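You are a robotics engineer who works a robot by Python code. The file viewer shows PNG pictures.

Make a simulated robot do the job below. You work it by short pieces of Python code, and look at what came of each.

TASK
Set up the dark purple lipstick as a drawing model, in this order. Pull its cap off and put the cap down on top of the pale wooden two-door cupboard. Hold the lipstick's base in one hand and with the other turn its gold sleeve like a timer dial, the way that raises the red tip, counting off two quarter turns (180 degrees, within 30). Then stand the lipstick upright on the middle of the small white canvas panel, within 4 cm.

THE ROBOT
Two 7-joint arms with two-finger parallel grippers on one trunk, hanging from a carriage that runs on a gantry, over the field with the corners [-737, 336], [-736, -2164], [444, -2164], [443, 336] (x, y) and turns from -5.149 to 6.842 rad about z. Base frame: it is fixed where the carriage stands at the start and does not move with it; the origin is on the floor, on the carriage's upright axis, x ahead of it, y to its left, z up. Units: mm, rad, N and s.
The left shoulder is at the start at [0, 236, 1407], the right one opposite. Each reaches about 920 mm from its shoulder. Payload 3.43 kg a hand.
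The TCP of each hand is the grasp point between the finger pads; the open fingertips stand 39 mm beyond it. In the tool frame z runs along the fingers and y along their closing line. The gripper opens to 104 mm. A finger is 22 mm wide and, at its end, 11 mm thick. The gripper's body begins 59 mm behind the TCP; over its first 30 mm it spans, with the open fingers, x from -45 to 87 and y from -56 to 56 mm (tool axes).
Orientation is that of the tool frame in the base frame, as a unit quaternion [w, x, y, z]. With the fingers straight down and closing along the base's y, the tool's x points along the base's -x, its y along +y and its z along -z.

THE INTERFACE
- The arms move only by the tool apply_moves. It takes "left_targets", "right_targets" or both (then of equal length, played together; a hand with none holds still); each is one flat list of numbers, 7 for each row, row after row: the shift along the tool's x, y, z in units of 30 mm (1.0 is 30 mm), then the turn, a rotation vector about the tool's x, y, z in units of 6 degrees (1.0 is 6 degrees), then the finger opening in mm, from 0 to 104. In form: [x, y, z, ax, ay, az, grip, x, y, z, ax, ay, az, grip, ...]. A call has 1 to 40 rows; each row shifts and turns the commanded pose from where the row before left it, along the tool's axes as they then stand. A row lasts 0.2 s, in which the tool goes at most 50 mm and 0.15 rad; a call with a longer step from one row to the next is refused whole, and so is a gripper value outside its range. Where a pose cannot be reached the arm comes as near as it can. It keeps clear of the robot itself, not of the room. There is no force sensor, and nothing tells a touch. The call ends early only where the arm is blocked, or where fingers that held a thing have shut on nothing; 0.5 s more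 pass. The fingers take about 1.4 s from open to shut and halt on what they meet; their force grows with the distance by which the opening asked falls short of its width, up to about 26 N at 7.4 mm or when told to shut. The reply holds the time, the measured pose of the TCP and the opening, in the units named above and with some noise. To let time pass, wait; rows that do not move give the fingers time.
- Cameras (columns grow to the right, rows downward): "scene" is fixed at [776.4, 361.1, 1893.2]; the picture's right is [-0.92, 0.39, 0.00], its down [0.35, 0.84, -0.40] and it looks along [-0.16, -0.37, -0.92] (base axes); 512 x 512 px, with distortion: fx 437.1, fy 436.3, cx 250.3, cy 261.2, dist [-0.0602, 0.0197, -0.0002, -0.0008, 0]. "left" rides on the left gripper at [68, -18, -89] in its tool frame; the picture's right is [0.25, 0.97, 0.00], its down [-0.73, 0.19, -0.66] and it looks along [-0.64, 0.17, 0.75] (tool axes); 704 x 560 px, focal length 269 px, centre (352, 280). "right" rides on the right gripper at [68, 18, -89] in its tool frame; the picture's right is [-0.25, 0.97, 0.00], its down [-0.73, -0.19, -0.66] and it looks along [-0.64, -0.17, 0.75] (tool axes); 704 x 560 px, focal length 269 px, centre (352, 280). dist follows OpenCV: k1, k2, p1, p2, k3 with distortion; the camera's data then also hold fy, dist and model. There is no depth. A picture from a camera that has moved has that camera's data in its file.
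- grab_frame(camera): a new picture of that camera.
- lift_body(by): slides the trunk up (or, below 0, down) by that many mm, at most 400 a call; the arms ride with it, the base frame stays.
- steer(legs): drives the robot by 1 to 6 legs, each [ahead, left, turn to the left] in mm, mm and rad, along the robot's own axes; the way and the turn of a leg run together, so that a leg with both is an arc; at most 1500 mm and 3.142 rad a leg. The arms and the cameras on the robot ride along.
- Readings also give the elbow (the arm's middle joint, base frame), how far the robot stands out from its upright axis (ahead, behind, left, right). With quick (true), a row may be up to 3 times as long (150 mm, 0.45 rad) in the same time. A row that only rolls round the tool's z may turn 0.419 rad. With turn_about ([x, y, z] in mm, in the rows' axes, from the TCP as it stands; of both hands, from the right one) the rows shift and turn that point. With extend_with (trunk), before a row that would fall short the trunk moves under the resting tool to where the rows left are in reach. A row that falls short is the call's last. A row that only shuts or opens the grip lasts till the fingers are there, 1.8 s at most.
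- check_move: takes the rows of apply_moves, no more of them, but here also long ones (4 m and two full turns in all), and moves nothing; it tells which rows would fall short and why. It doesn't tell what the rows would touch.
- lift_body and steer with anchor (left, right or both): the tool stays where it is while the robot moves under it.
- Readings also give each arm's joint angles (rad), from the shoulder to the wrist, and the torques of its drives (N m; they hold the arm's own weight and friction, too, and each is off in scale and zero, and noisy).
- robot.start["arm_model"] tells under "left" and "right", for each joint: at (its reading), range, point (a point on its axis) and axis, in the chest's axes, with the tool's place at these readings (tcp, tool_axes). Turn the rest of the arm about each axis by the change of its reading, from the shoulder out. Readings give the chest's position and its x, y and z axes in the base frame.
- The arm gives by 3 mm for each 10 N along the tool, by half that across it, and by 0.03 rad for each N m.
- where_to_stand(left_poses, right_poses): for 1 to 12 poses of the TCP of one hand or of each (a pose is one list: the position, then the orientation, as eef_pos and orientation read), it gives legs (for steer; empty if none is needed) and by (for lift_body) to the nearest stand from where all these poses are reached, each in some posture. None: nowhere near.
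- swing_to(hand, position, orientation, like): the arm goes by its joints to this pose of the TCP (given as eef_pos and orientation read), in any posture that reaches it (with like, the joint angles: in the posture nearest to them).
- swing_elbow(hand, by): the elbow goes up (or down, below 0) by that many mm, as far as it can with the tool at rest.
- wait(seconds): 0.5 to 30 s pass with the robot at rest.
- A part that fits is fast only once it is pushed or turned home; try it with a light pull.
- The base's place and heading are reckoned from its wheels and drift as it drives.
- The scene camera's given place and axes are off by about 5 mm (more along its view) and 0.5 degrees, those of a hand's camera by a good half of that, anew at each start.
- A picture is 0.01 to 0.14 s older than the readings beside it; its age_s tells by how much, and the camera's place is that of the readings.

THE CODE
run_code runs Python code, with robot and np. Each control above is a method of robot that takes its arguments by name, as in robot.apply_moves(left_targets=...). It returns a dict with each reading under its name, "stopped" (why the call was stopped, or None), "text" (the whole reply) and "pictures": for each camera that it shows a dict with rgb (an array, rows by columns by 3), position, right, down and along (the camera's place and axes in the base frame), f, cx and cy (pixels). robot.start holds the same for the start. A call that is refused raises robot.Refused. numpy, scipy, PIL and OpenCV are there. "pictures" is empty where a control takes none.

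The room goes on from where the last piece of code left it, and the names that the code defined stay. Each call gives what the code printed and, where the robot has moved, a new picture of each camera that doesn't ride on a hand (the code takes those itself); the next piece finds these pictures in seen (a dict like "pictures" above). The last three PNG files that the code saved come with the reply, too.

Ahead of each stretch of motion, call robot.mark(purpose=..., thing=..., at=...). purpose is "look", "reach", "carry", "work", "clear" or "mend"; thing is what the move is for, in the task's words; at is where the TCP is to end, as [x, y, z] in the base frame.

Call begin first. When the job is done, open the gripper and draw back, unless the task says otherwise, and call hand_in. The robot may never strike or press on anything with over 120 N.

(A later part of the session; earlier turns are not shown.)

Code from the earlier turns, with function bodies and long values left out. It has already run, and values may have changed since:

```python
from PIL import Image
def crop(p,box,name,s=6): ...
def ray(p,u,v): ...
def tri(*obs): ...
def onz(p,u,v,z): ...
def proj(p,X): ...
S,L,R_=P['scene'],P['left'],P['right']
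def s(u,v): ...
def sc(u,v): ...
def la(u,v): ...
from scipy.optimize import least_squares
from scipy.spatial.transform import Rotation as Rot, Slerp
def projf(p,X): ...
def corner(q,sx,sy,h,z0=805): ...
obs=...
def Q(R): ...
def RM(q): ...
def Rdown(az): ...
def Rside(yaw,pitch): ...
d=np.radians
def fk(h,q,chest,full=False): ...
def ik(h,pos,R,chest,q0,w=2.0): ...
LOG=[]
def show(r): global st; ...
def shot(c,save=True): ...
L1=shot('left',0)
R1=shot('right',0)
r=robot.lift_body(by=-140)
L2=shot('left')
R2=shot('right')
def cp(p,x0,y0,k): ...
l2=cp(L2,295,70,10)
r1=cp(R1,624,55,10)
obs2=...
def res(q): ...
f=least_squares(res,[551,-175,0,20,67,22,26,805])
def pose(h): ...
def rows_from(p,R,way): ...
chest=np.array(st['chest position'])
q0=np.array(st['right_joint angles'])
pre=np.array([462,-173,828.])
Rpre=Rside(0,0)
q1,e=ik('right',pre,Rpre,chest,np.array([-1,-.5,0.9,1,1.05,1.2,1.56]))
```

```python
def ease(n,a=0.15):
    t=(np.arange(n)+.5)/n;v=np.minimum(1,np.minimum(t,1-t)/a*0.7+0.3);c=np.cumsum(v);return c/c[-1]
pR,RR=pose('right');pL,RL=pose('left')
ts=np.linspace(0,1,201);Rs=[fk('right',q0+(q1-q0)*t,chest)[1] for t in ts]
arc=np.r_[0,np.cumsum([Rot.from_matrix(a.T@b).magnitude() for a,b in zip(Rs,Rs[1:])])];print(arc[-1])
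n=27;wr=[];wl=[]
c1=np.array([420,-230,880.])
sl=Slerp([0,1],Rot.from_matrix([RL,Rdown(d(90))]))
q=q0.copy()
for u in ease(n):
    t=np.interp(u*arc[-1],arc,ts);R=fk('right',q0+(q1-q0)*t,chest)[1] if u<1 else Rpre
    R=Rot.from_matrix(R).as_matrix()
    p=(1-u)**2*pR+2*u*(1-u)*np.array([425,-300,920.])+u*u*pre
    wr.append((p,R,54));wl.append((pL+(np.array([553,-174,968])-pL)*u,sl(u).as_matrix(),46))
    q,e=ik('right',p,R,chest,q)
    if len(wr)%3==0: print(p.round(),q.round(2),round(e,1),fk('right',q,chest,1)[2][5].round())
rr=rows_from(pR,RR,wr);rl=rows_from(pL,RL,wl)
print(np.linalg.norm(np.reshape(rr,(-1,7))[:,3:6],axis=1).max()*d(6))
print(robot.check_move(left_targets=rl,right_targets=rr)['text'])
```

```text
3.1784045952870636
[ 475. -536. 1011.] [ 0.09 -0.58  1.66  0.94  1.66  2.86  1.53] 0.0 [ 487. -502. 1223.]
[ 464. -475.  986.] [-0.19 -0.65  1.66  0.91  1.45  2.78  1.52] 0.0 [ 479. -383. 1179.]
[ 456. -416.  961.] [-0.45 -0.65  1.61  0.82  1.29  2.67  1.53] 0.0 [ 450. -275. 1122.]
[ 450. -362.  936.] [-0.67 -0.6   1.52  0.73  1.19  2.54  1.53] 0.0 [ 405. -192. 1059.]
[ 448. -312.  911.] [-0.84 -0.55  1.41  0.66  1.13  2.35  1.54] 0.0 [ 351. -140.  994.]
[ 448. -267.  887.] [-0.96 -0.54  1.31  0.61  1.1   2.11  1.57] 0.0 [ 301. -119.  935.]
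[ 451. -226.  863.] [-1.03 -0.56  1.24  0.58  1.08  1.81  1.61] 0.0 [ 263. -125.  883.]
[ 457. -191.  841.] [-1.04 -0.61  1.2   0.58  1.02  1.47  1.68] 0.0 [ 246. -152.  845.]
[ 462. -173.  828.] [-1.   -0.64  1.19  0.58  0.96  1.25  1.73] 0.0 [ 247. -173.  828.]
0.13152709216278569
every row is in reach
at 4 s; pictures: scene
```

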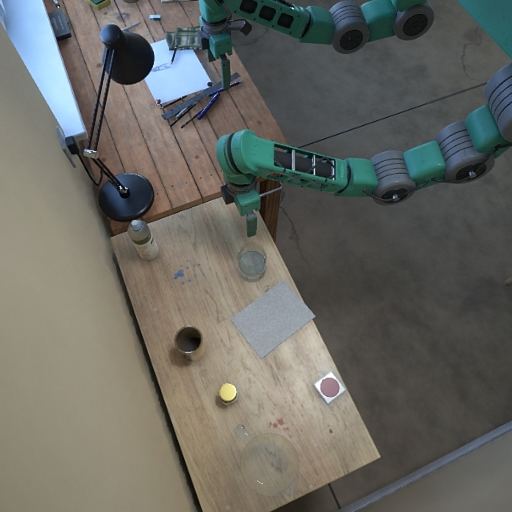

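```python
wr=[];n=27;q=q0.copy();ql=np.array(st['left_joint angles'])
e0=pR-fk('right',q0,chest)[0]
def segd(A,B):
    a=np.concatenate([np.linspace(x,y,12) for x,y in zip(A,A[1:])]);b=np.concatenate([np.linspace(x,y,12) for x,y in zip(B,B[1:])])
    return np.linalg.norm(a[:,None]-b[None],axis=2).min()
md=[]
for i,u in enumerate(ease(n)):
    t=np.interp(u*arc[-1],arc,ts);p,R=fk('right',q0+(q1-q0)*t,chest)
    p=p+e0*(1-u)+np.array([-35,-8,-5])*np.sin(np.pi*u**1.6)
    if i==n-1: p,R=pre,Rpre
    R=Rot.from_matrix(R).as_matrix();wr.append((p,R,54))
    q,e=ik('right',p,R,chest,q);ql,el=ik('left',wl[i][0],wl[i][1],chest,ql)
    md.append((round(segd(np.r_[fk('right',q,chest,1)[2],[p]],np.r_[fk('left',ql,chest,1)[2],[wl[i][0]]])),round(e,1),round(el,1)))
print(md)
rr=rows_from(pR,RR,wr)
c=robot.check_move(left_targets=rl,right_targets=rr)['text'];print(c)
if 'every row' in c and min(m[0] for m in md)>155:
    robot.mark(purpose='reach',thing="lipstick's base",at=list(pre))
    show(robot.apply_moves(left_targets=rl,right_targets=rr))
    L3=shot('left');R3=shot('right');st3=st
```

```text
[(427, np.float64(0.0), np.float64(0.0)), (411, np.float64(0.0), np.float64(0.0)), (391, np.float64(0.0), np.float64(0.0)), (366, np.float64(0.0), np.float64(0.0)), (340, np.float64(0.0), np.float64(0.0)), (315, np.float64(0.0), np.float64(0.0)), (292, np.float64(0.0), np.float64(0.0)), (270, np.float64(0.0), np.float64(0.0)), (250, np.float64(0.0), np.float64(0.0)), (233, np.float64(0.0), np.float64(0.0)), (218, np.float64(0.0), np.float64(0.0)), (208, np.float64(0.0), np.float64(0.0)), (201, np.float64(0.0), np.float64(0.0)), (198, np.float64(0.0), np.float64(0.0)), (199, np.float64(0.0), np.float64(0.0)), (196, np.float64(0.0), np.float64(0.0)), (194, np.float64(0.0), np.float64(0.0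)), (193, np.float64(0.0), np.float64(0.0)), (197, np.float64(0.0), np.float64(0.0)), (188, np.float64(0.0), np.float64(0.0)), (175, np.float64(0.0), np.float64(0.0)), (162, np.float64(0.0), np.float64(0.0)), (153, np.float64(0.0), np.float64(0.0)), (152, np.float64(0.0), np.float64(0.0)), (156, np.float64(0.0), np.float64(0.0)), (162, np.float64(0.0), np.float64(0.0)), (167, np.float64(0.0), np.float64(0.0))]
every row is in reach
at 4 s; pictures: scene
```

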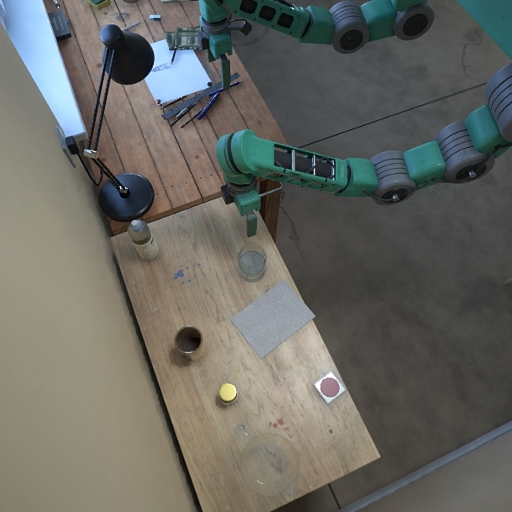

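```python
robot.mark(purpose='reach',thing="lipstick's base",at=[float(x) for x in pre])
show(robot.apply_moves(left_targets=rl,right_targets=rr))
L3=shot('left');R3=shot('right');st3=st
```

```text
stopped None t 10.1
left [551.7, -175.0, 967.6] [-0.001, 0.708, 0.706, 0.001] g 46.5 q [-0.356, 0.082, 0.906, 1.031, 1.97, 2.721, 0.754] tau [0.0, 16.37, 16.75, 9.92, 0.08, -0.01, -0.07]
right [462.1, -171.5, 828.6] [0.002, 0.705, -0.001, 0.709] g 53.7 q [-1.0, -0.543, 0.897, 0.86, 1.007, 1.229, 1.649] tau [0.12, 8.5, 13.34, 8.91, -1.07, -0.07, 0.05]
chest [61.2, -228.0, 1270.3] [60.8, -230.0, 0.001]
at 10 s; pictures: scene, left.png, right.png
```

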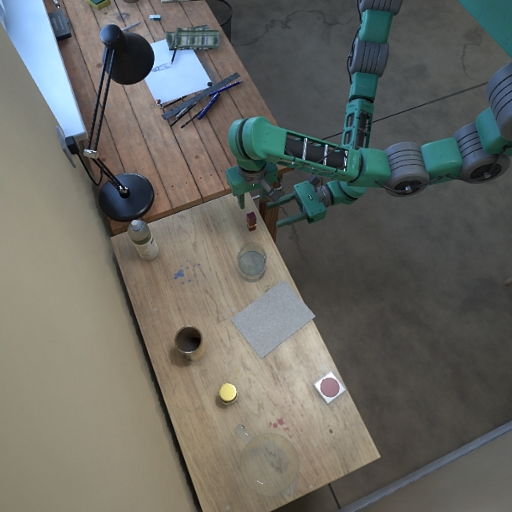

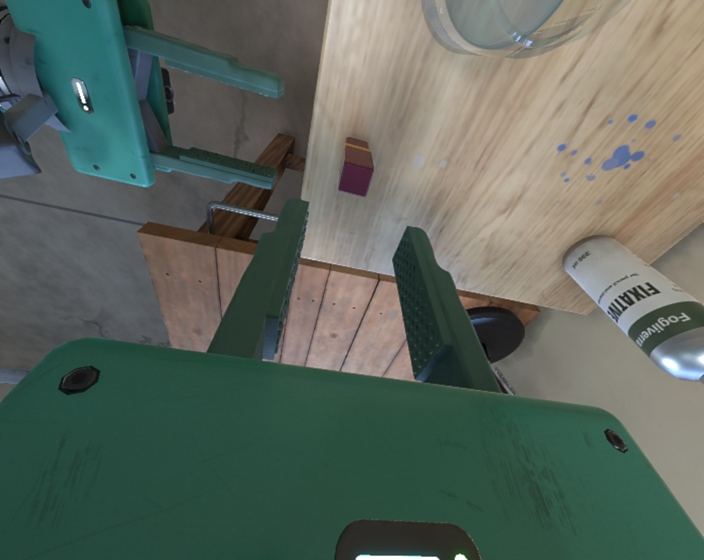

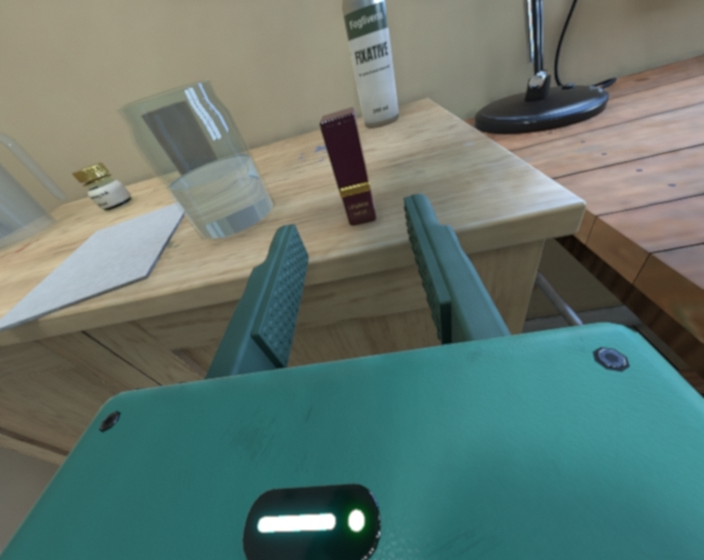

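```python
crop(R3,(270,100,450,280),'a.png',6)
crop(L3,(325,125,405,205),'b.png',10)
crop(L3,(230,55,440,275),'c.png',5)
```

```text
at 10 s; pictures: a.png, b.png, c.png
```

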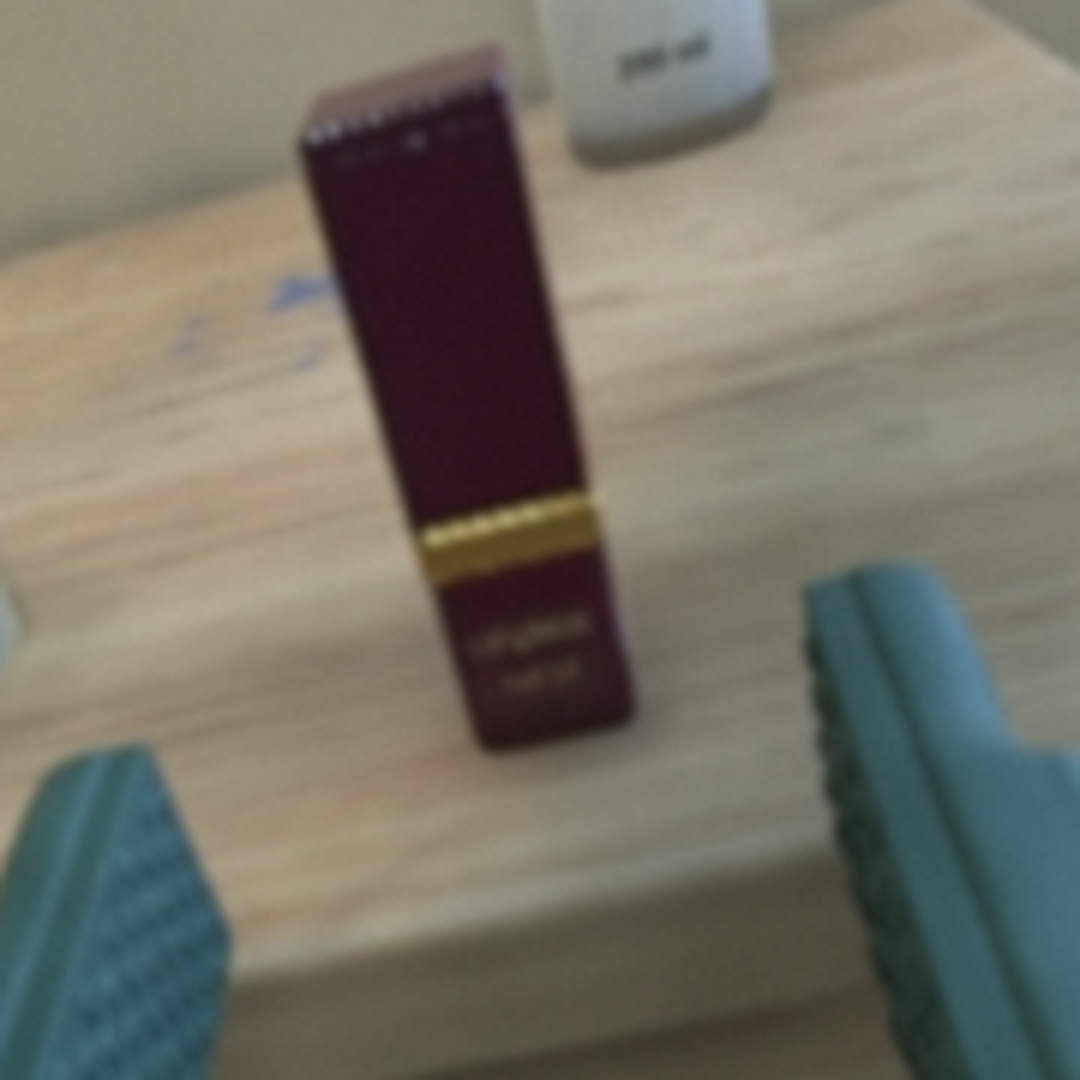

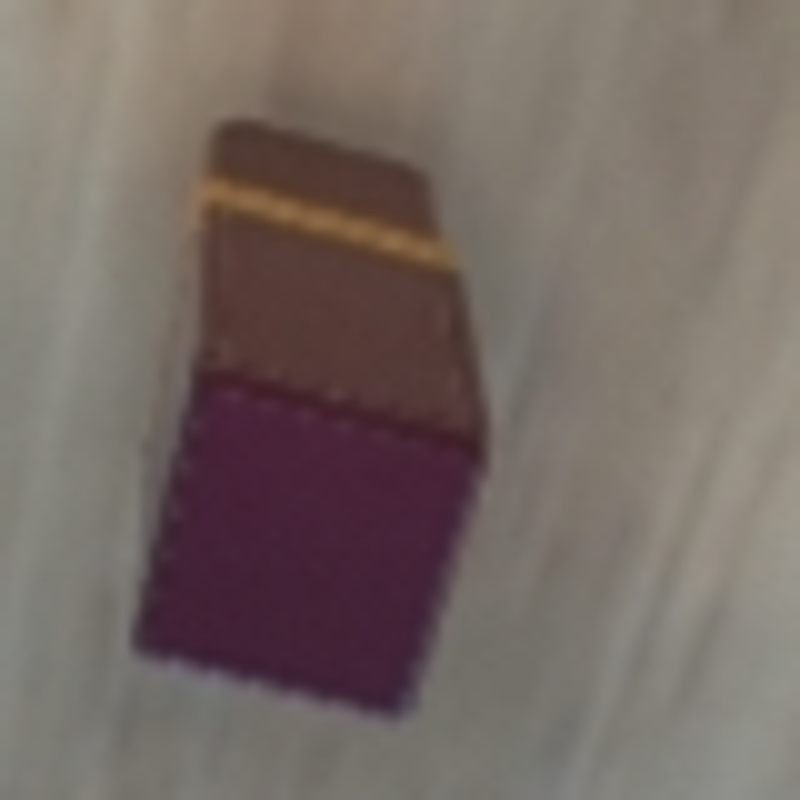

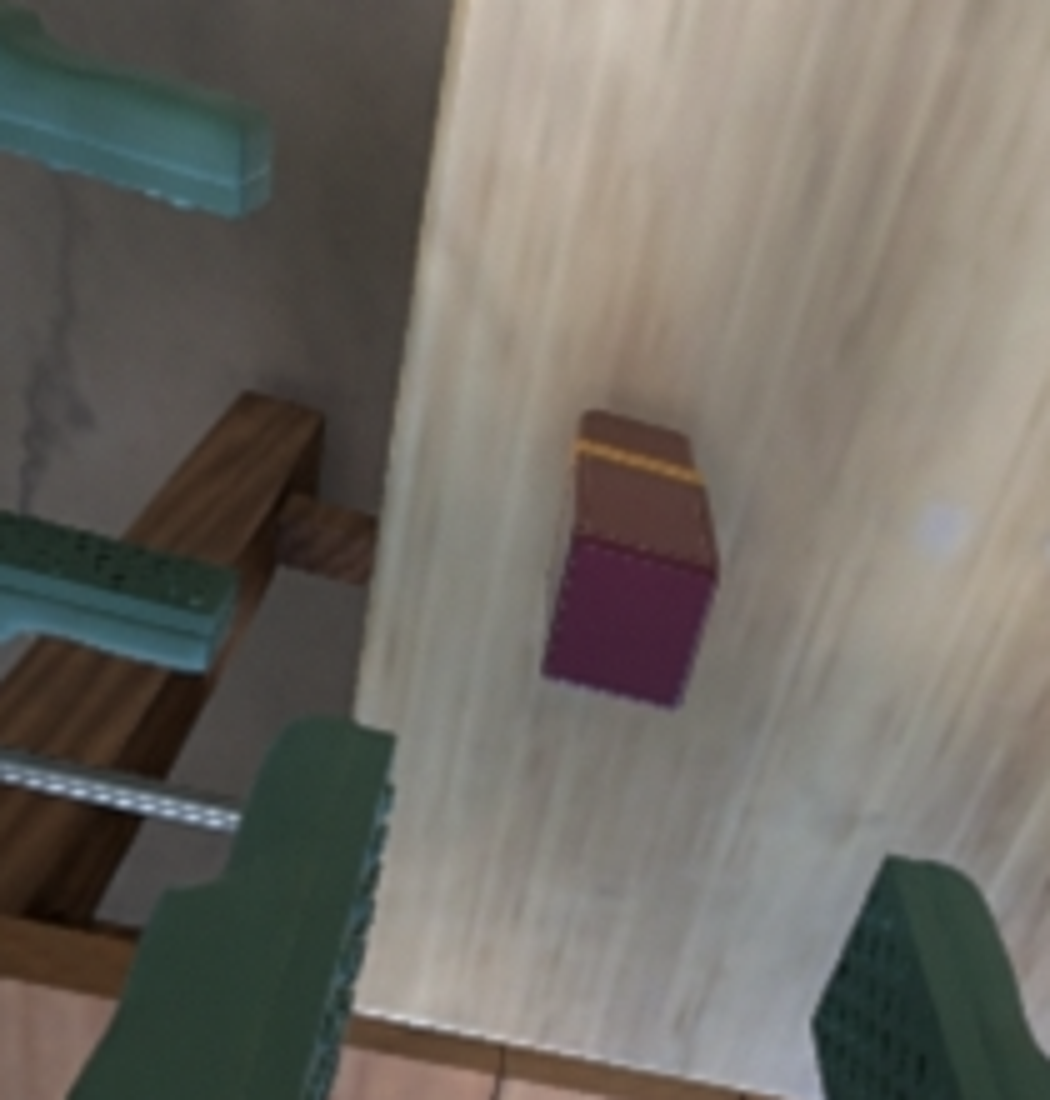

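```python
def camR(p): return np.c_[p['right'],p['down'],p['along']]
MT={}
for h,p in (('left',L3),('right',R3)):
    pp,RRr=pose(h);MT[h]=(RRr.T@(p['position']-pp),RRr.T@camR(p));print(h,MT[h])
L['cam']='left';R_['cam']='right';S['cam']='scene'
def adj(p,c):
    R=camR(p);o=dict(p);o['position']=p['position']+R@c[:3];R2=R@Rot.from_rotvec(c[3:6]).as_matrix()
    o['right'],o['down'],o['along']=R2.T;return o
def toolpose(p):
    t,Rm=MT[p['cam']];R=camR(p)@Rm.T;return p['position']-R@t,R
r3=cp(R3,270,100,6);l3=cp(L3,325,125,10);l3c=cp(L3,230,55,5)
obs3=obs2+[((-1,1,4),r3(297,135)),((-1,-1,4),r3(512,82)),((1,1,4),r3(315,93)),((1,-1,4),r3(503,43)),
 ((-1,1,None),r3(480,756)),((-1,-1,None),r3(640,722)),((-1,1,5),r3(434,587)),((-1,-1,5),r3(604,542)),((-1,1,6),r3(418,531)),((-1,-1,6),r3(594,488)),
 ((-1,1,None),l3(215,112)),((1,1,None),l3(428,168)),((-1,1,4),l3(197,372)),((1,1,4),l3(490,450)),((1,-1,4),l3(410,722)),((-1,-1,4),l3(130,655))]
fo=[(R3,1,-53.7,r3(145,743)),(R3,-1,-53.7,r3(233,935)),(R3,1,53.7,r3(803,587)),
    (L3,1,-46.5,l3c(395,735)),(L3,1,46.5,l3c(888,855)),(L3,-1,46.5,l3c(812,1025)),
    (R3,1,-53.7,l3c(240,218)),(R3,1,53.7,l3c(215,615)),(R3,-1,53.7,l3c(240,572)),
    (L2,1,-104,(L2,251,177)),(L2,1,104,(L2,455,228)),(L2,-1,104,(L2,437,259)),(R2,1,-104,(R2,254,226)),(R2,-1,-104,(R2,270.5,257)),(R2,1,104,(R2,453,178))]
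def resb(x):
    q=x[:8];C={'left':x[8:14],'right':x[14:20]};fw,fz,fg=x[20:23];sh=np.r_[x[23:25],0];out=[]
    for c,o in obs3:
        X=np.array(corner(q,c[0],c[1],0 if c[2] is None else q[c[2]],q[7]))
        if o[0] is L: X=X+sh
        out+=list((projf(adj(o[0],C[o[0]['cam']]),X)-o[1:])/(0.5 if (o[0] is L3 or o[0] is R3) else 1.0))
    for pt,sx,g,o in fo:
        t,R=toolpose(pt);X=t+R@[sx*fw,g/2+np.sign(g)*fg,fz]
        out+=list((projf(adj(o[0],C[o[0]['cam']]),X)-o[1:])/0.7)
    for c in C.values(): out+=list(c[:3]/2.5)+list(c[3:]/d(.3))
    out+=[(fw-11)/1.5,(fz-39)/0.7,fg/0.7]+list(sh[:2]/2)
    return np.array(out)
fb=least_squares(resb,np.r_[f.x,np.zeros(12),11,39,0,0,0],x_scale='jac');print(fb.x);print(np.sqrt(np.diag(np.linalg.inv(fb.jac.T@fb.jac))));print(np.abs(fb.fun).max(),np.sqrt(np.mean(fb.fun**2)))
CAL={'left':fb.x[8:14],'right':fb.x[14:20]}
```

```text
left (array([ 68.503, -17.893, -89.507]), array([[ 0.253, -0.73 , -0.635],
       [ 0.967,  0.19 ,  0.166],
       [-0.001, -0.656,  0.754]]))
right (array([ 69.47,  18.77, -87.53]), array([[-0.254, -0.728, -0.637],
       [ 0.967, -0.19 , -0.169],
       [ 0.002, -0.659,  0.753]]))
[ 553.673 -173.524    0.      20.097   68.996   22.636   29.138  802.158   -3.245   -0.555    0.169   -0.004    0.015    0.007   -0.297    3.342   -5.785
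   -0.005    0.002   -0.005   10.852   32.597    0.944   -1.467    6.165]
[0.187 0.128 0.007 0.142 0.383 0.373 0.372 0.371 0.447 0.501 0.763 0.002 0.003 0.002 0.316 0.537 0.776 0.003 0.002 0.001 0.138 0.344 0.178 0.698 1.034]
9.147622881044901 2.4949102647721775
at 10 s; pictures: none, as the robot has not moved
```

```python
def resb2(x):
    r=resb(x);r[-4]*=0.02;r[-5]*=0.3;r[-3]*=.5;return r
fb=least_squares(resb2,np.r_[f.x,np.zeros(12),11,39,0,0,0],x_scale='jac');print(fb.x);print(np.sqrt(np.diag(np.linalg.inv(fb.jac.T@fb.jac))));print(np.abs(fb.fun).max(),np.sqrt(np.mean(fb.fun**2)))
print(fb.fun.round(1))
print(tri(r3(145,743),l3c(240,218)),tri(r3(803,587),l3c(215,615)))
CAL={'left':fb.x[8:14],'right':fb.x[14:20]}
```

```text
[ 553.312 -173.569   -0.002   20.38    69.889   22.873   29.453  801.648   -2.627    1.408   -2.773   -0.001    0.01     0.006    0.593    5.034   -8.372
   -0.003   -0.002   -0.006   10.991   30.512    1.288   -1.938    2.128]
[0.193 0.129 0.007 0.146 0.398 0.378 0.378 0.377 0.454 0.54  0.83  0.002 0.003 0.002 0.333 0.566 0.828 0.003 0.002 0.002 0.14  0.404 0.187 0.706 1.111]
7.90811859998107 2.297685956207016
[-1.  -0.2 -1.3 -0.2  0.6 -0.  -0.2  0.1  1.3  0.1  0.9  1.3 -1.7 -0.5  0.4  0.1 -0.1  0.5  0.6 -0.1  0.2  0.   0.9  2.   0.6  2.4  0.8  0.9  1.4  0.8 -1.1
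 -0.5 -0.9  0.3 -0.   0.2  0.4 -0.5  0.1  0.5  1.6  0.7 -2.4 -1.8  1.8  1.1  0.8 -0.8  1.3 -0.2  1.5 -1.  -0.1 -0.6  0.7  0.4 -0.   0.1  0.  -0.3 -2.2 -1.
  0.1  0.7 -0.  -1.3 -0.8 -1.4 -1.6 -0.5  0.  -0.6  1.4 -5.3  1.3 -4.  -3.6 -4.2  2.6 -5.8 -1.7 -7.4 -1.3 -7.3  2.7 -1.1  1.4  0.3  1.9 -0.5 -4.2  7.9  2.2
  6.3  0.8  7.6 -3.3  5.5 -1.2  5.7  0.6  5.5 -1.1  0.6 -1.1 -0.2  1.9  1.2  0.2  2.  -3.3 -0.6 -0.4 -1.2 -0.  -0.2  0.9 -1.   1.1]
(array([ 492.7, -144.7,  841.3]), [0.8, 0.8]) (array([ 492.4, -199.2,  841.1]), [0.5, 0.5])
at 10 s; pictures: none, as the robot has not moved
```

```python
def resb(x):
    q=x[:8];C={'left':x[8:14],'right':x[14:20]};fw,fg=x[20:22];sh=np.r_[x[22:24],0];out=[]
    FZ={104:x[24],53.7:x[25],46.5:x[26]}
    for c,o in obs3:
        X=np.array(corner(q,c[0],c[1],0 if c[2] is None else q[c[2]],q[7]))
        if o[0] is L: X=X+sh
        out+=list((projf(adj(o[0],C[o[0]['cam']]),X)-o[1:])/(0.5 if (o[0] is L3 or o[0] is R3) else 1.0))
    for pt,sx,g,o in fo:
        t,R=toolpose(pt);X=t+R@[sx*fw,g/2+np.sign(g)*fg,FZ[abs(g)]]
        out+=list((projf(adj(o[0],C[o[0]['cam']]),X)-o[1:])/0.7)
    for c in C.values(): out+=list(c[:3]/2.)+list(c[3:]/d(.3))
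    out+=[(fw-11)/1.5,fg/0.7]+list(sh[:2]/2)
    return np.array(out)
fb=least_squares(resb,np.r_[f.x,np.zeros(12),11,0,0,0,39,30,30],x_scale='jac');print(fb.x);print(np.sqrt(np.diag(np.linalg.inv(fb.jac.T@fb.jac))));print(np.abs(fb.fun).max(),np.sqrt(np.mean(fb.fun**2)))
print(fb.fun.round(1))
CAL={'left':fb.x[8:14],'right':fb.x[14:20]}
crop(L3,(0,0,330,230),'a.png',4)
```

```text
[ 553.107 -173.607    0.003   19.892   67.793   22.334   28.704  803.088   -1.224   -0.553    1.834    0.       0.002    0.004   -1.164    2.34    -2.773
   -0.003    0.007   -0.004   10.702    0.8     -1.955    2.897   38.309   30.175   28.257]
[0.194 0.128 0.007 0.143 0.393 0.367 0.367 0.373 0.444 0.603 0.803 0.003 0.003 0.002 0.322 0.545 0.806 0.003 0.002 0.002 0.137 0.173 0.713 1.073 0.534 0.4
 0.672]
1.9016613848697261 0.7504369322675979
[-0.5  0.  -1.4 -0.2  0.7 -0.4  0.4 -0.   1.   0.3  0.7  1.2 -1.6 -0.2  0.1  0.2 -0.3  0.3  0.3 -0.  -0.  -0.2  0.5  0.4  0.4  0.5  0.8 -0.7  1.3 -0.6 -0.4
 -0.2 -0.2  0.3  0.2  0.   0.5 -0.3 -0.2  0.3  1.3  0.9 -1.9 -1.7  0.7  1.2  0.3 -0.8  0.5  0.6  1.2 -0.4 -0.8 -0.3  0.6  0.4 -0.7  0.4 -0.  -0.2 -0.8  0.3
  1.6  1.6  0.2 -0.4 -0.5 -0.9 -0.9 -0.   0.8  0.2  0.4 -0.2  0.5  1.3 -0.6  0.2  0.3  0.6 -0.  -0.5 -0.  -0.   0.6 -1.6  0.   0.1  0.8 -0.6 -1.5  1.5 -0.8
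 -0.6 -0.9 -0.1 -1.1 -0.2  0.  -0.6 -0.4 -0.2 -0.6 -0.3  0.9  0.   0.3  0.8 -0.6  1.2 -1.4 -0.6  1.4 -0.7 -0.2  1.1 -1.   1.4]
at 10 s; pictures: a.png
```

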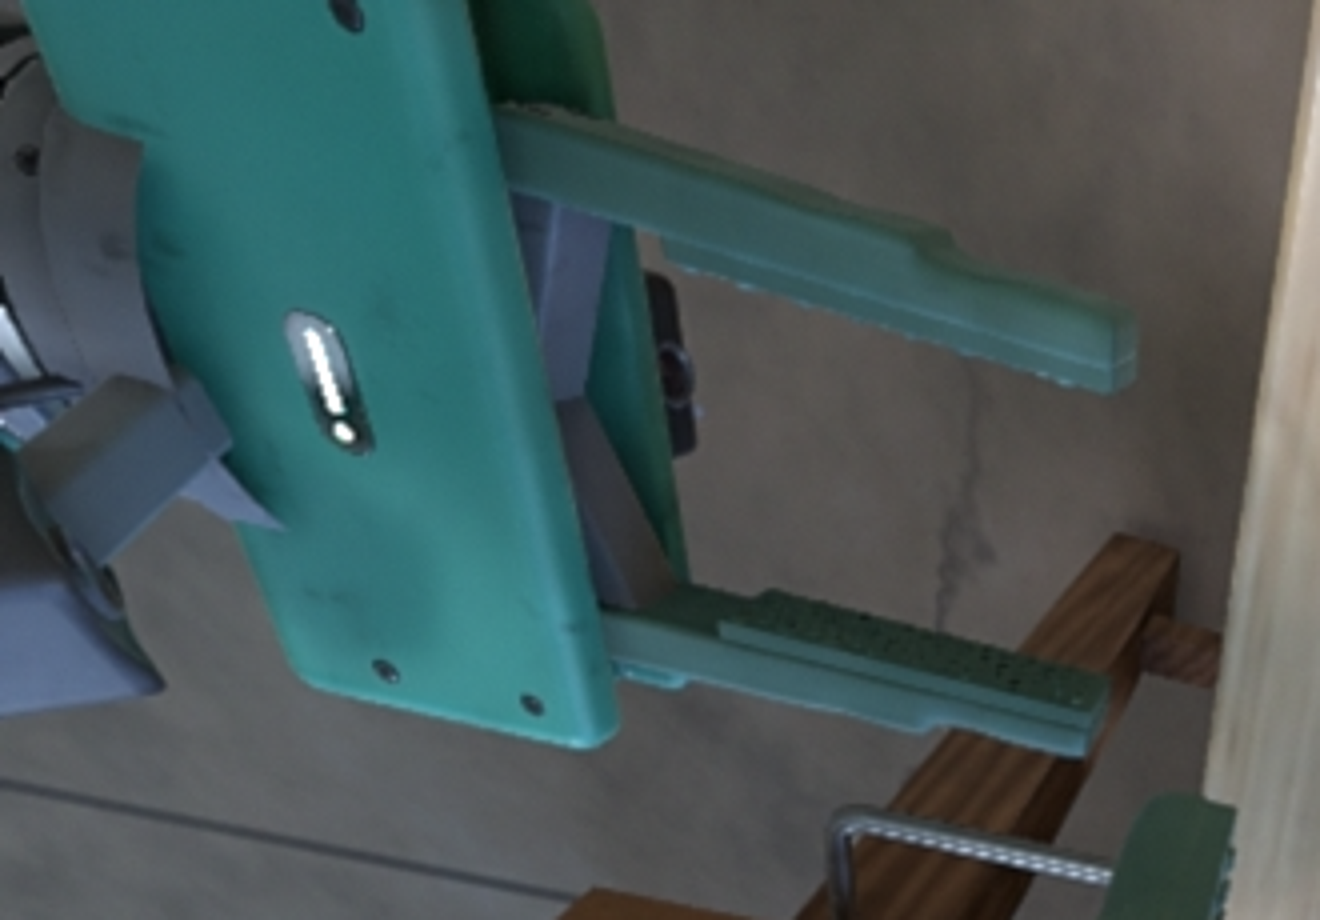

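```python
def mpose(h,n=6):
    ps=[];Rs=[]
    for i in range(n):
        p=robot.grab_frame(camera=h)['pictures'][h];p['cam']=h;t,R=toolpose(p);ps.append(t);Rs.append(R)
    return np.mean(ps,0),Rot.from_matrix(Rs).mean().as_matrix(),np.std(ps,0)
print(mpose('right'),mpose('left'))
def line(p,R,p2,R2,g,n,a=0.3):
    sl=Slerp([0,1],Rot.from_matrix([R,R2]));p2=np.array(p2,float)
    return [(p+(p2-p)*u,sl(min(u,1)).as_matrix(),g) for u in ease(n,a)]
p,R,_=mpose('right')
tg=np.array([541,-173.6,816.3])
robot.mark(purpose='reach',thing="lipstick's base",at=tg.tolist())
show(robot.apply_moves(right_targets=rows_from(p,R,line(p,R,tg,Rside(0,0),36,7))))
L4=shot('left');R4=shot('right');print(mpose('right'))
crop(R4,(230,60,470,360),'a.png',4)
```

```text
(array([ 462.117, -171.499,  828.6  ]), array([[-0.006, -0.004,  1.   ],
       [ 0.001, -1.   , -0.004],
       [ 1.   ,  0.001,  0.006]]), array([0., 0., 0.])) (array([ 551.703, -175.003,  967.608]), array([[ 0.003,  1.   ,  0.   ],
       [ 1.   , -0.003,  0.003],
       [ 0.003, -0.   , -1.   ]]), array([0., 0., 0.]))
stopped None t 12.1
left [551.7, -175.0, 967.6] [-0.001, 0.707, 0.707, 0.002] g 46.5 q [-0.356, 0.082, 0.906, 1.031, 1.97, 2.721, 0.756] tau [0.28, 16.06, 16.79, 9.43, 0.08, 0.05, -0.09]
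right [542.2, -175.0, 815.8] [-0.003, 0.708, 0.002, 0.707] g 35.6 q [-0.824, -0.316, 0.784, 0.726, 0.965, 1.028, 1.794] tau [-0.53, 10.53, 15.08, 10.31, -0.87, 0.06, -0.07]
chest [61.2, -228.1, 1270.3] [60.8, -230.0, 0.001]
(array([ 540.41 , -175.117,  815.941]), array([[-0.002,  0.004,  1.   ],
       [-0.001, -1.   ,  0.004],
       [ 1.   , -0.001,  0.002]]), array([0., 0., 0.]))
at 12 s; pictures: scene, left.png, right.png, a.png
```

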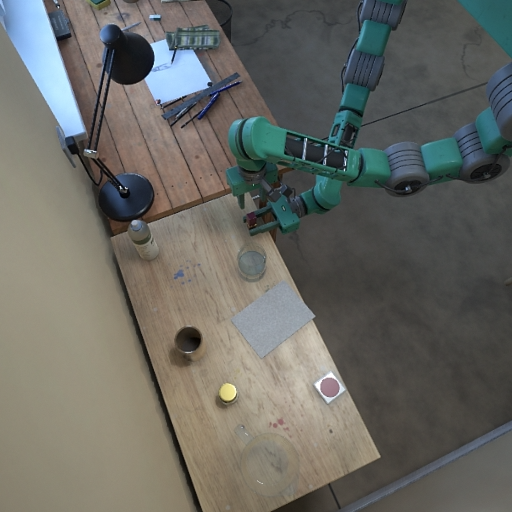

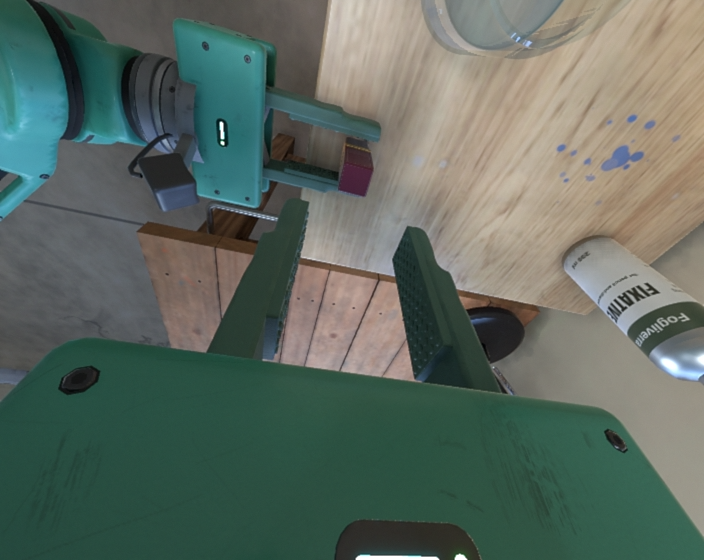

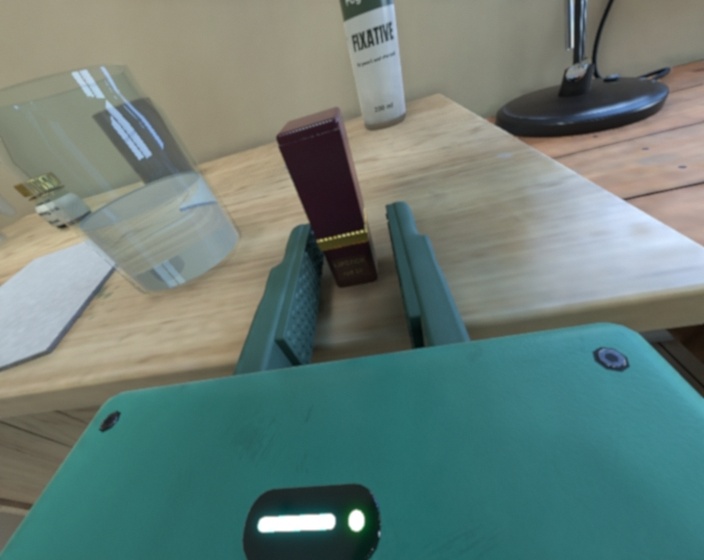

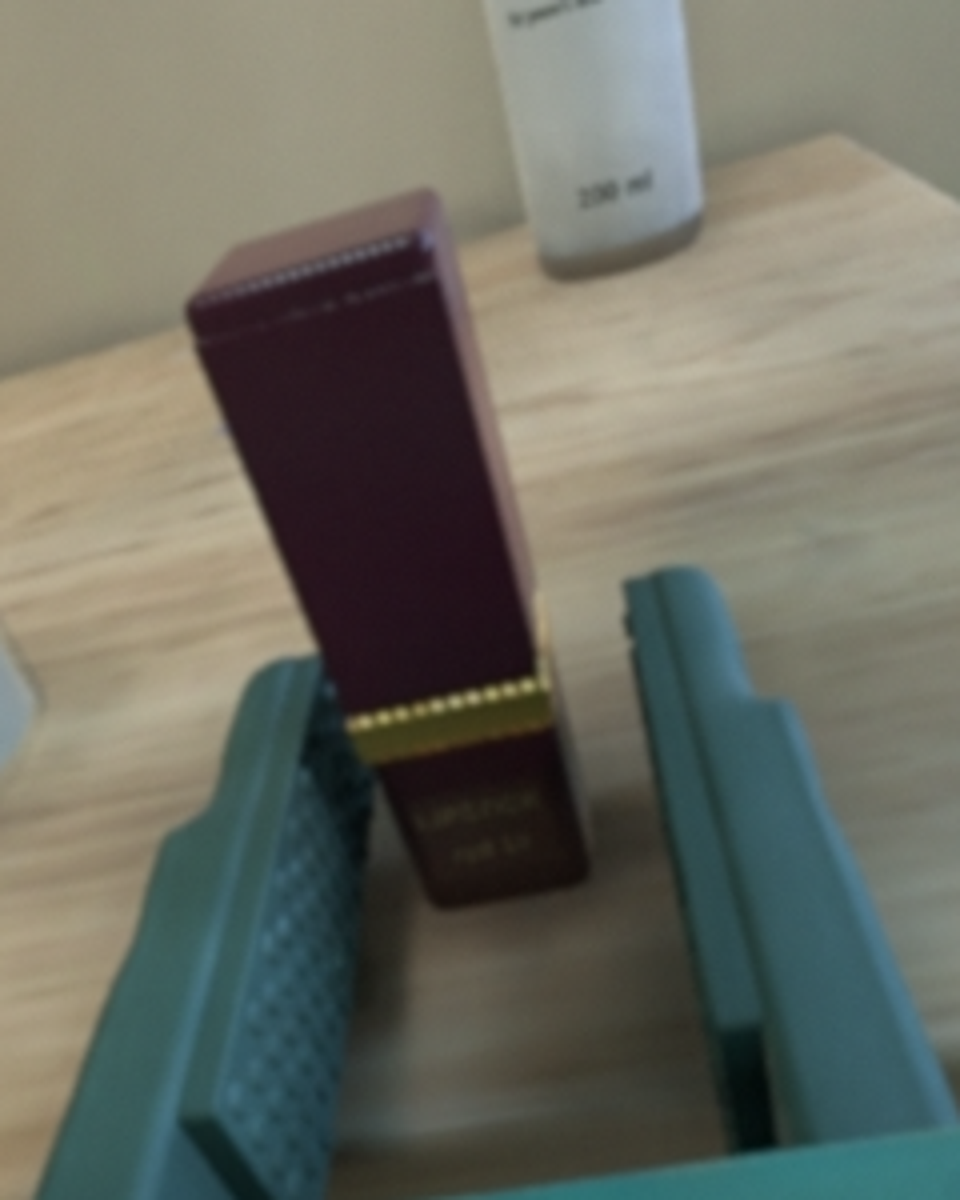

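```python
def nomR(s):
    r=np.array([.2525*s,.9676,0]);a=np.array([-.6365,.1665*s,.753]);a-=r*(r@a)/(r@r);r/=np.linalg.norm(r);a/=np.linalg.norm(a);return np.c_[r,np.cross(a,r),a]
MT={'left':(np.array([68.3,-17.8,-89.3]),nomR(1)),'right':(np.array([68.3,17.8,-89.3]),nomR(-1))}
r4=cp(R4,230,60,4)
obs3+=[((-1,1,4),r4(182,302)),((-1,-1,4),r4(430,232)),((1,1,4),r4(232,244)),((1,-1,4),r4(436,182)),((-1,1,None),r4(436,915)),((-1,-1,None),r4(591,883)),
       ((-1,1,5),r4(374,767)),((-1,-1,5),r4(553,727)),((-1,1,6),r4(348,713)),((-1,-1,6),r4(541,672))]
fo+=[(R4,1,35.6,r4(624,580)),(R4,1,-35.6,r4(328,654))]
def resb(x):
    q=x[:8];C={'left':x[8:14],'right':x[14:20]};fw,fg=x[20:22];sh=np.r_[x[22:24],0];out=[]
    for c,o in obs3:
        X=np.array(corner(q,c[0],c[1],0 if c[2] is None else q[c[2]],q[7]))
        if o[0] is L: X=X+sh
        out+=list((projf(adj(o[0],C[o[0]['cam']]),X)-o[1:])/(0.6 if (o[0] is L3 or o[0] is R3) else 1.0))
    for pt,sx,g,o in fo:
        t,R=toolpose(pt);X=t+R@[sx*fw,g/2+np.sign(g)*fg,x[24]+x[25]*(abs(g)-104)]
        out+=list((projf(adj(o[0],C[o[0]['cam']]),X)-o[1:])/0.7)
    for c in C.values(): out+=list(c[:3]/2.)+list(c[3:]/d(.3))
    out+=[(fw-11)/1.5,fg/0.7,(x[24]-39)/1]+list(sh[:2]/2)
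    return np.array(out)
fb=least_squares(resb,np.r_[f.x,np.zeros(12),11,0,0,0,39,.18],x_scale='jac');print(fb.x);print(np.abs(fb.fun).max(),np.sqrt(np.mean(fb.fun**2)))
CAL={'left':fb.x[8:14],'right':fb.x[14:20]}
print(toolpose(R3)[0],toolpose(R4),toolpose(L4))
```

```text
[ 553.247 -174.077    0.004   19.811   67.659   22.172   28.717  803.805   -1.18    -0.487    1.146   -0.003    0.002    0.002   -1.555    0.898   -2.494
   -0.006    0.009   -0.001   10.547    0.606   -0.668    3.049   37.01     0.172]
2.0874773289386326 0.7796294317516553
[ 463.803 -172.193  829.767] (array([ 542.105, -175.801,  817.101]), array([[-0.002,  0.006,  1.   ],
       [-0.003, -1.   ,  0.006],
       [ 1.   , -0.003,  0.002]])) (array([ 551.713, -174.589,  967.673]), array([[ 0.002,  1.   ,  0.   ],
       [ 1.   , -0.002,  0.005],
       [ 0.005,  0.   , -1.   ]]))
at 12 s; pictures: none, as the robot has not moved
```

```python
robot.mark(purpose='reach',thing="lipstick's base",at=[542,-173.5,815.3])
show(robot.apply_moves(right_targets=[-0.6/30,-1.5/30,0,0,0,0,30, 0,0,0,0,0,0,12]))
R5=shot('right',0);L5=shot('left',0)
crop(R5,(230,60,470,360),'a.png',3)
if 15<st['right_grip_width']<22:
    pG=pose('right')[0]
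    robot.mark(purpose='carry',thing="dark purple lipstick",at=[542,-173.5,845])
    show(robot.apply_moves(right_targets=sum([[x/30,0,0,0,0,0,12] for x in (5,10,10,5)],[])))
    R6=shot('right',0);L6=shot('left',0)
    crop(R6,(230,60,470,360),'b.png',4);crop(L6,(270,120,450,300),'c.png',6)
    print(toolpose(R5)[0],toolpose(R6))
```

```text
stopped None t 13.1
left [551.8, -175.0, 967.6] [-0.001, 0.707, 0.707, 0.002] g 46.5 q [-0.356, 0.082, 0.906, 1.031, 1.97, 2.721, 0.756] tau [-0.08, 16.63, 17.48, 9.35, 0.06, 0.04, -0.04]
right [542.6, -173.0, 814.4] [-0.003, 0.708, 0.001, 0.706] g 20.3 q [-0.824, -0.309, 0.778, 0.723, 0.963, 1.03, 1.798] tau [-0.19, 11.03, 14.83, 10.35, -0.95, 0.07, 0.02]
chest [61.2, -228.1, 1270.3] [60.8, -230.0, 0.001]
stopped None t 14.4
left [551.7, -175.0, 967.6] [-0.001, 0.707, 0.707, 0.002] g 46.5 q [-0.356, 0.082, 0.906, 1.031, 1.97, 2.721, 0.756] tau [0.16, 16.18, 16.81, 9.41, 0.06, 0.0, -0.03]
right [540.8, -172.9, 845.6] [-0.004, 0.708, 0.002, 0.706] g 20.3 q [-0.827, -0.389, 0.86, 0.794, 1.031, 1.007, 1.709] tau [-0.19, 11.47, 14.5, 10.0, -1.06, 0.17, 0.0]
chest [61.2, -228.1, 1270.3] [60.8, -230.0, 0.001]
[ 542.869 -174.389  815.149] (array([ 541.304, -172.977,  845.111]), array([[ 0.003,  0.006,  1.   ],
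       [-0.003, -1.   ,  0.006],
       [ 1.   , -0.003, -0.003]]))
at 14 s; pictures: scene, a.png, b.png, c.png
```

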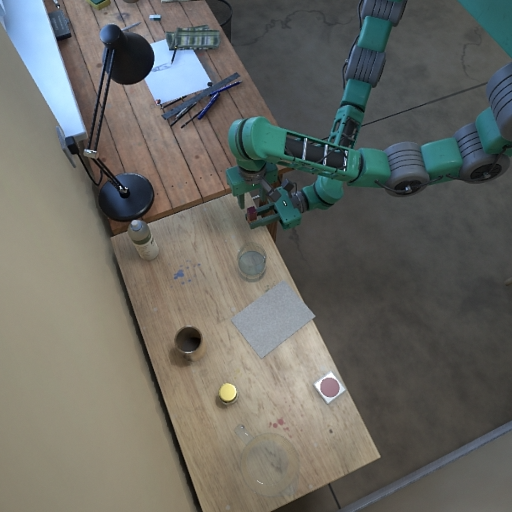

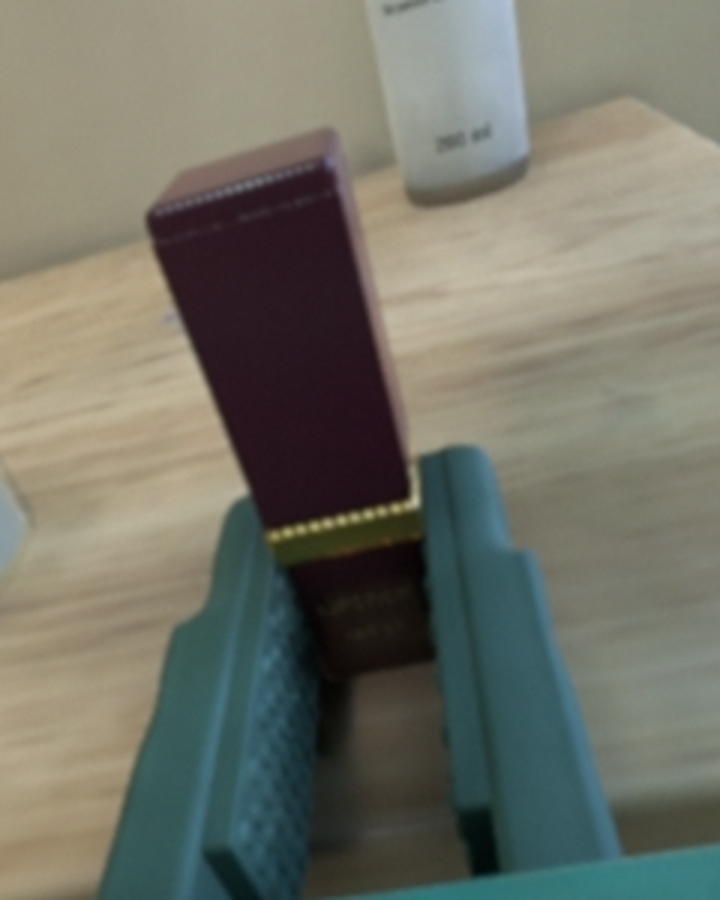

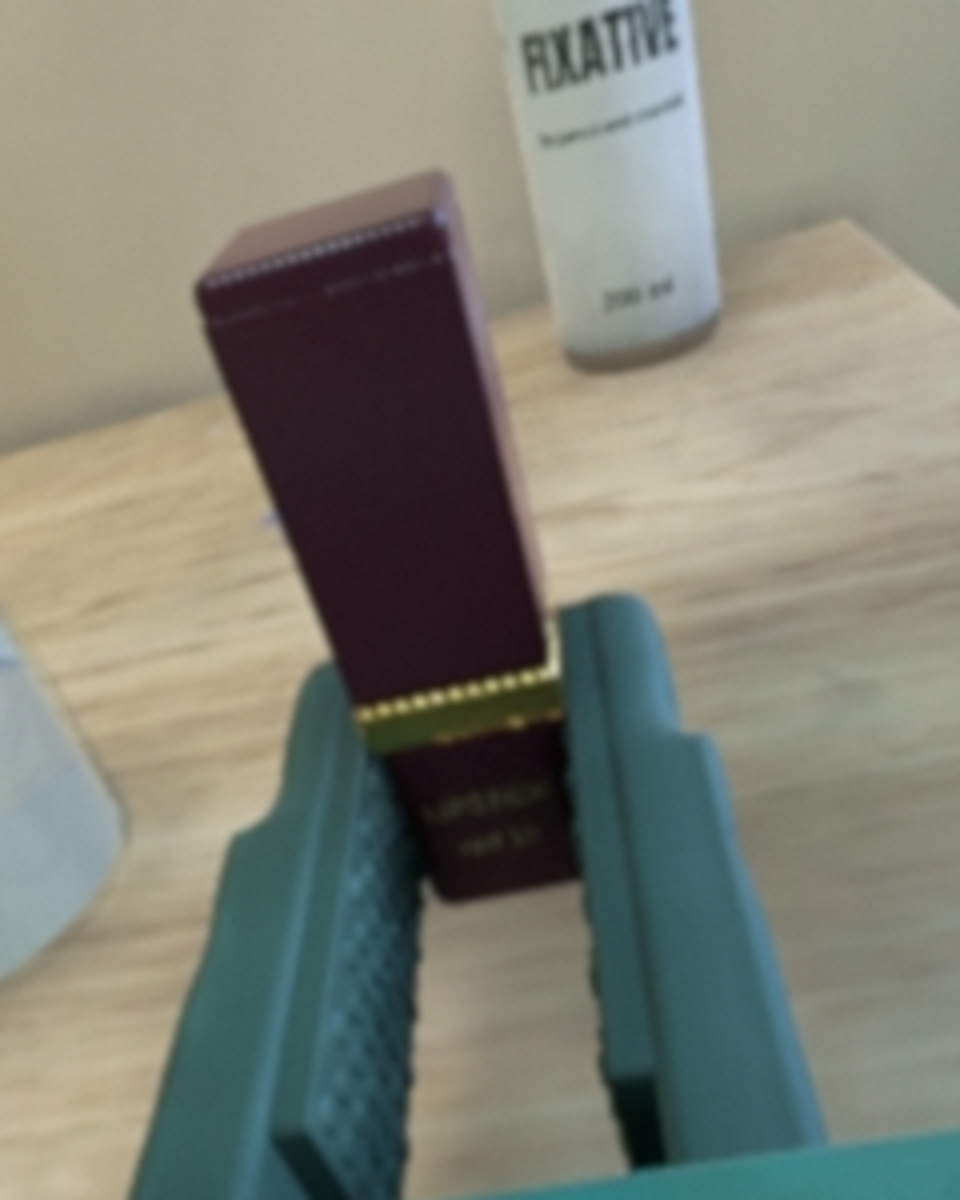

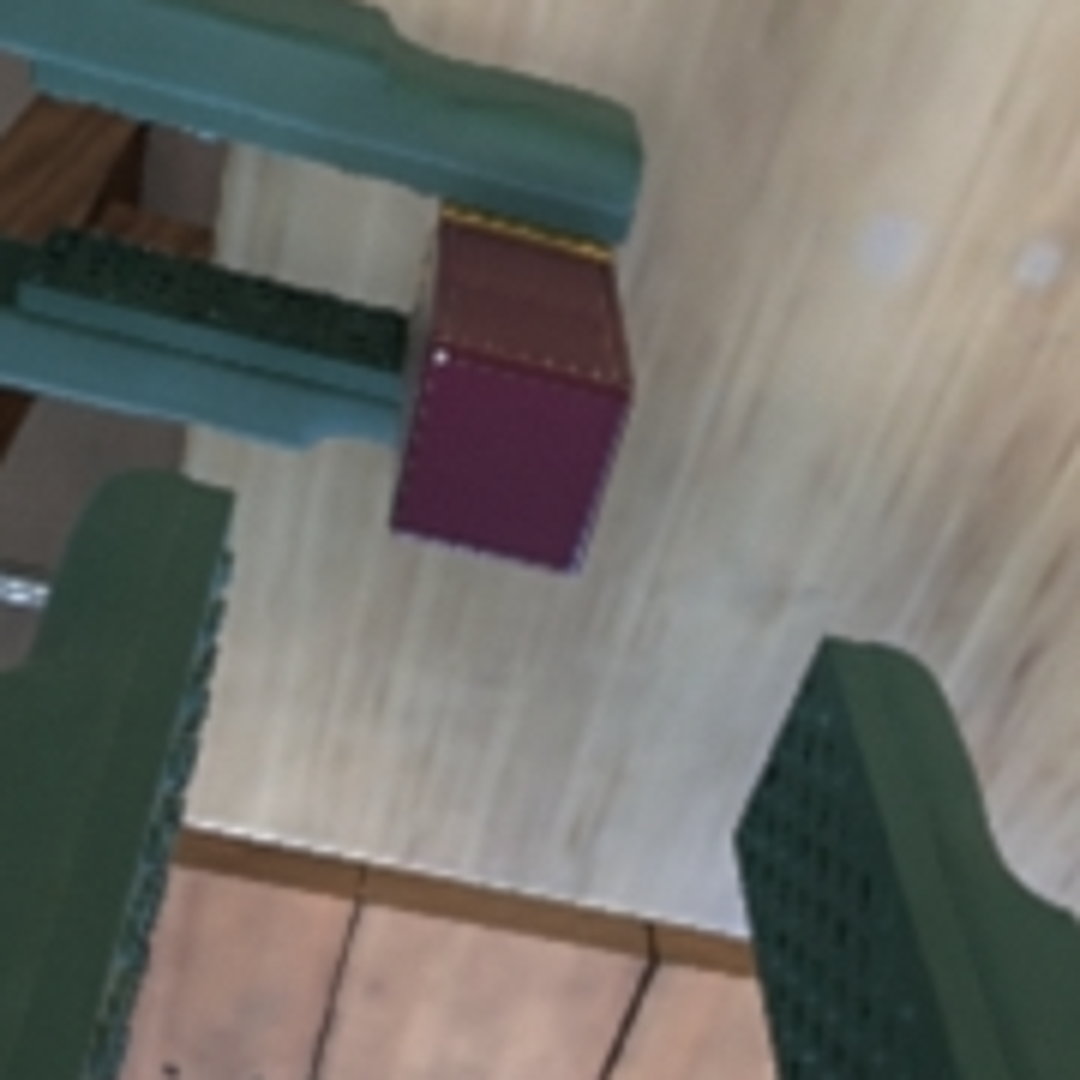

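```python
def A(p): return adj(p,CAL[p['cam']])
l6=cp(A(L6),270,120,6)
cs=np.array([onz(*l6(*uv),901.4) for uv in [(432,352),(636,392),(577,576),(388,530)]]);print(cs,cs.mean(0))
p,R=toolpose(L6);print(p)
tg=np.r_[cs.mean(0)[:2],898]
rl=rows_from(p,R,line(p,R,tg,Rdown(d(90)),34,6))
c=robot.check_move(left_targets=rl)['text'];print(c)
if 'every row' in c and np.linalg.norm(tg[:2]-[552,-173.5])<3:
    robot.mark(purpose='reach',thing="lipstick's cap",at=tg.tolist())
    show(robot.apply_moves(left_targets=rl))
    R7=shot('right');L7=shot('left');crop(L7,(250,150,470,370),'a.png',5);print(toolpose(L7))
```

```text
[[ 542.1 -164.2  901.4]
 [ 562.2 -163.   901.4]
 [ 562.2 -183.3  901.4]
 [ 541.8 -183.1  901.4]] [ 552.075 -173.4    901.4  ]
[ 551.712 -174.601  967.684]
every row is in reach
stopped None t 16.1
left [554.7, -173.2, 899.3] [0.0, 0.708, 0.706, -0.003] g 34.3 q [-0.349, 0.113, 0.665, 1.136, 2.183, 2.471, 0.956] tau [-0.1, 16.23, 16.77, 10.3, -0.06, 0.09, -0.11]
right [541.0, -173.0, 845.6] [-0.004, 0.708, 0.002, 0.706] g 20.3 q [-0.827, -0.389, 0.86, 0.794, 1.031, 1.007, 1.709] tau [-0.11, 10.43, 14.86, 10.55, -1.07, 0.08, -0.02]
chest [61.2, -228.1, 1270.3] [60.8, -230.0, 0.001]
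(array([ 553.48 , -172.369,  898.51 ]), array([[ 0.003,  1.   , -0.002],
       [ 1.   , -0.003, -0.004],
       [-0.004, -0.002, -1.   ]]))
at 16 s; pictures: scene, right.png, left.png, a.png
```

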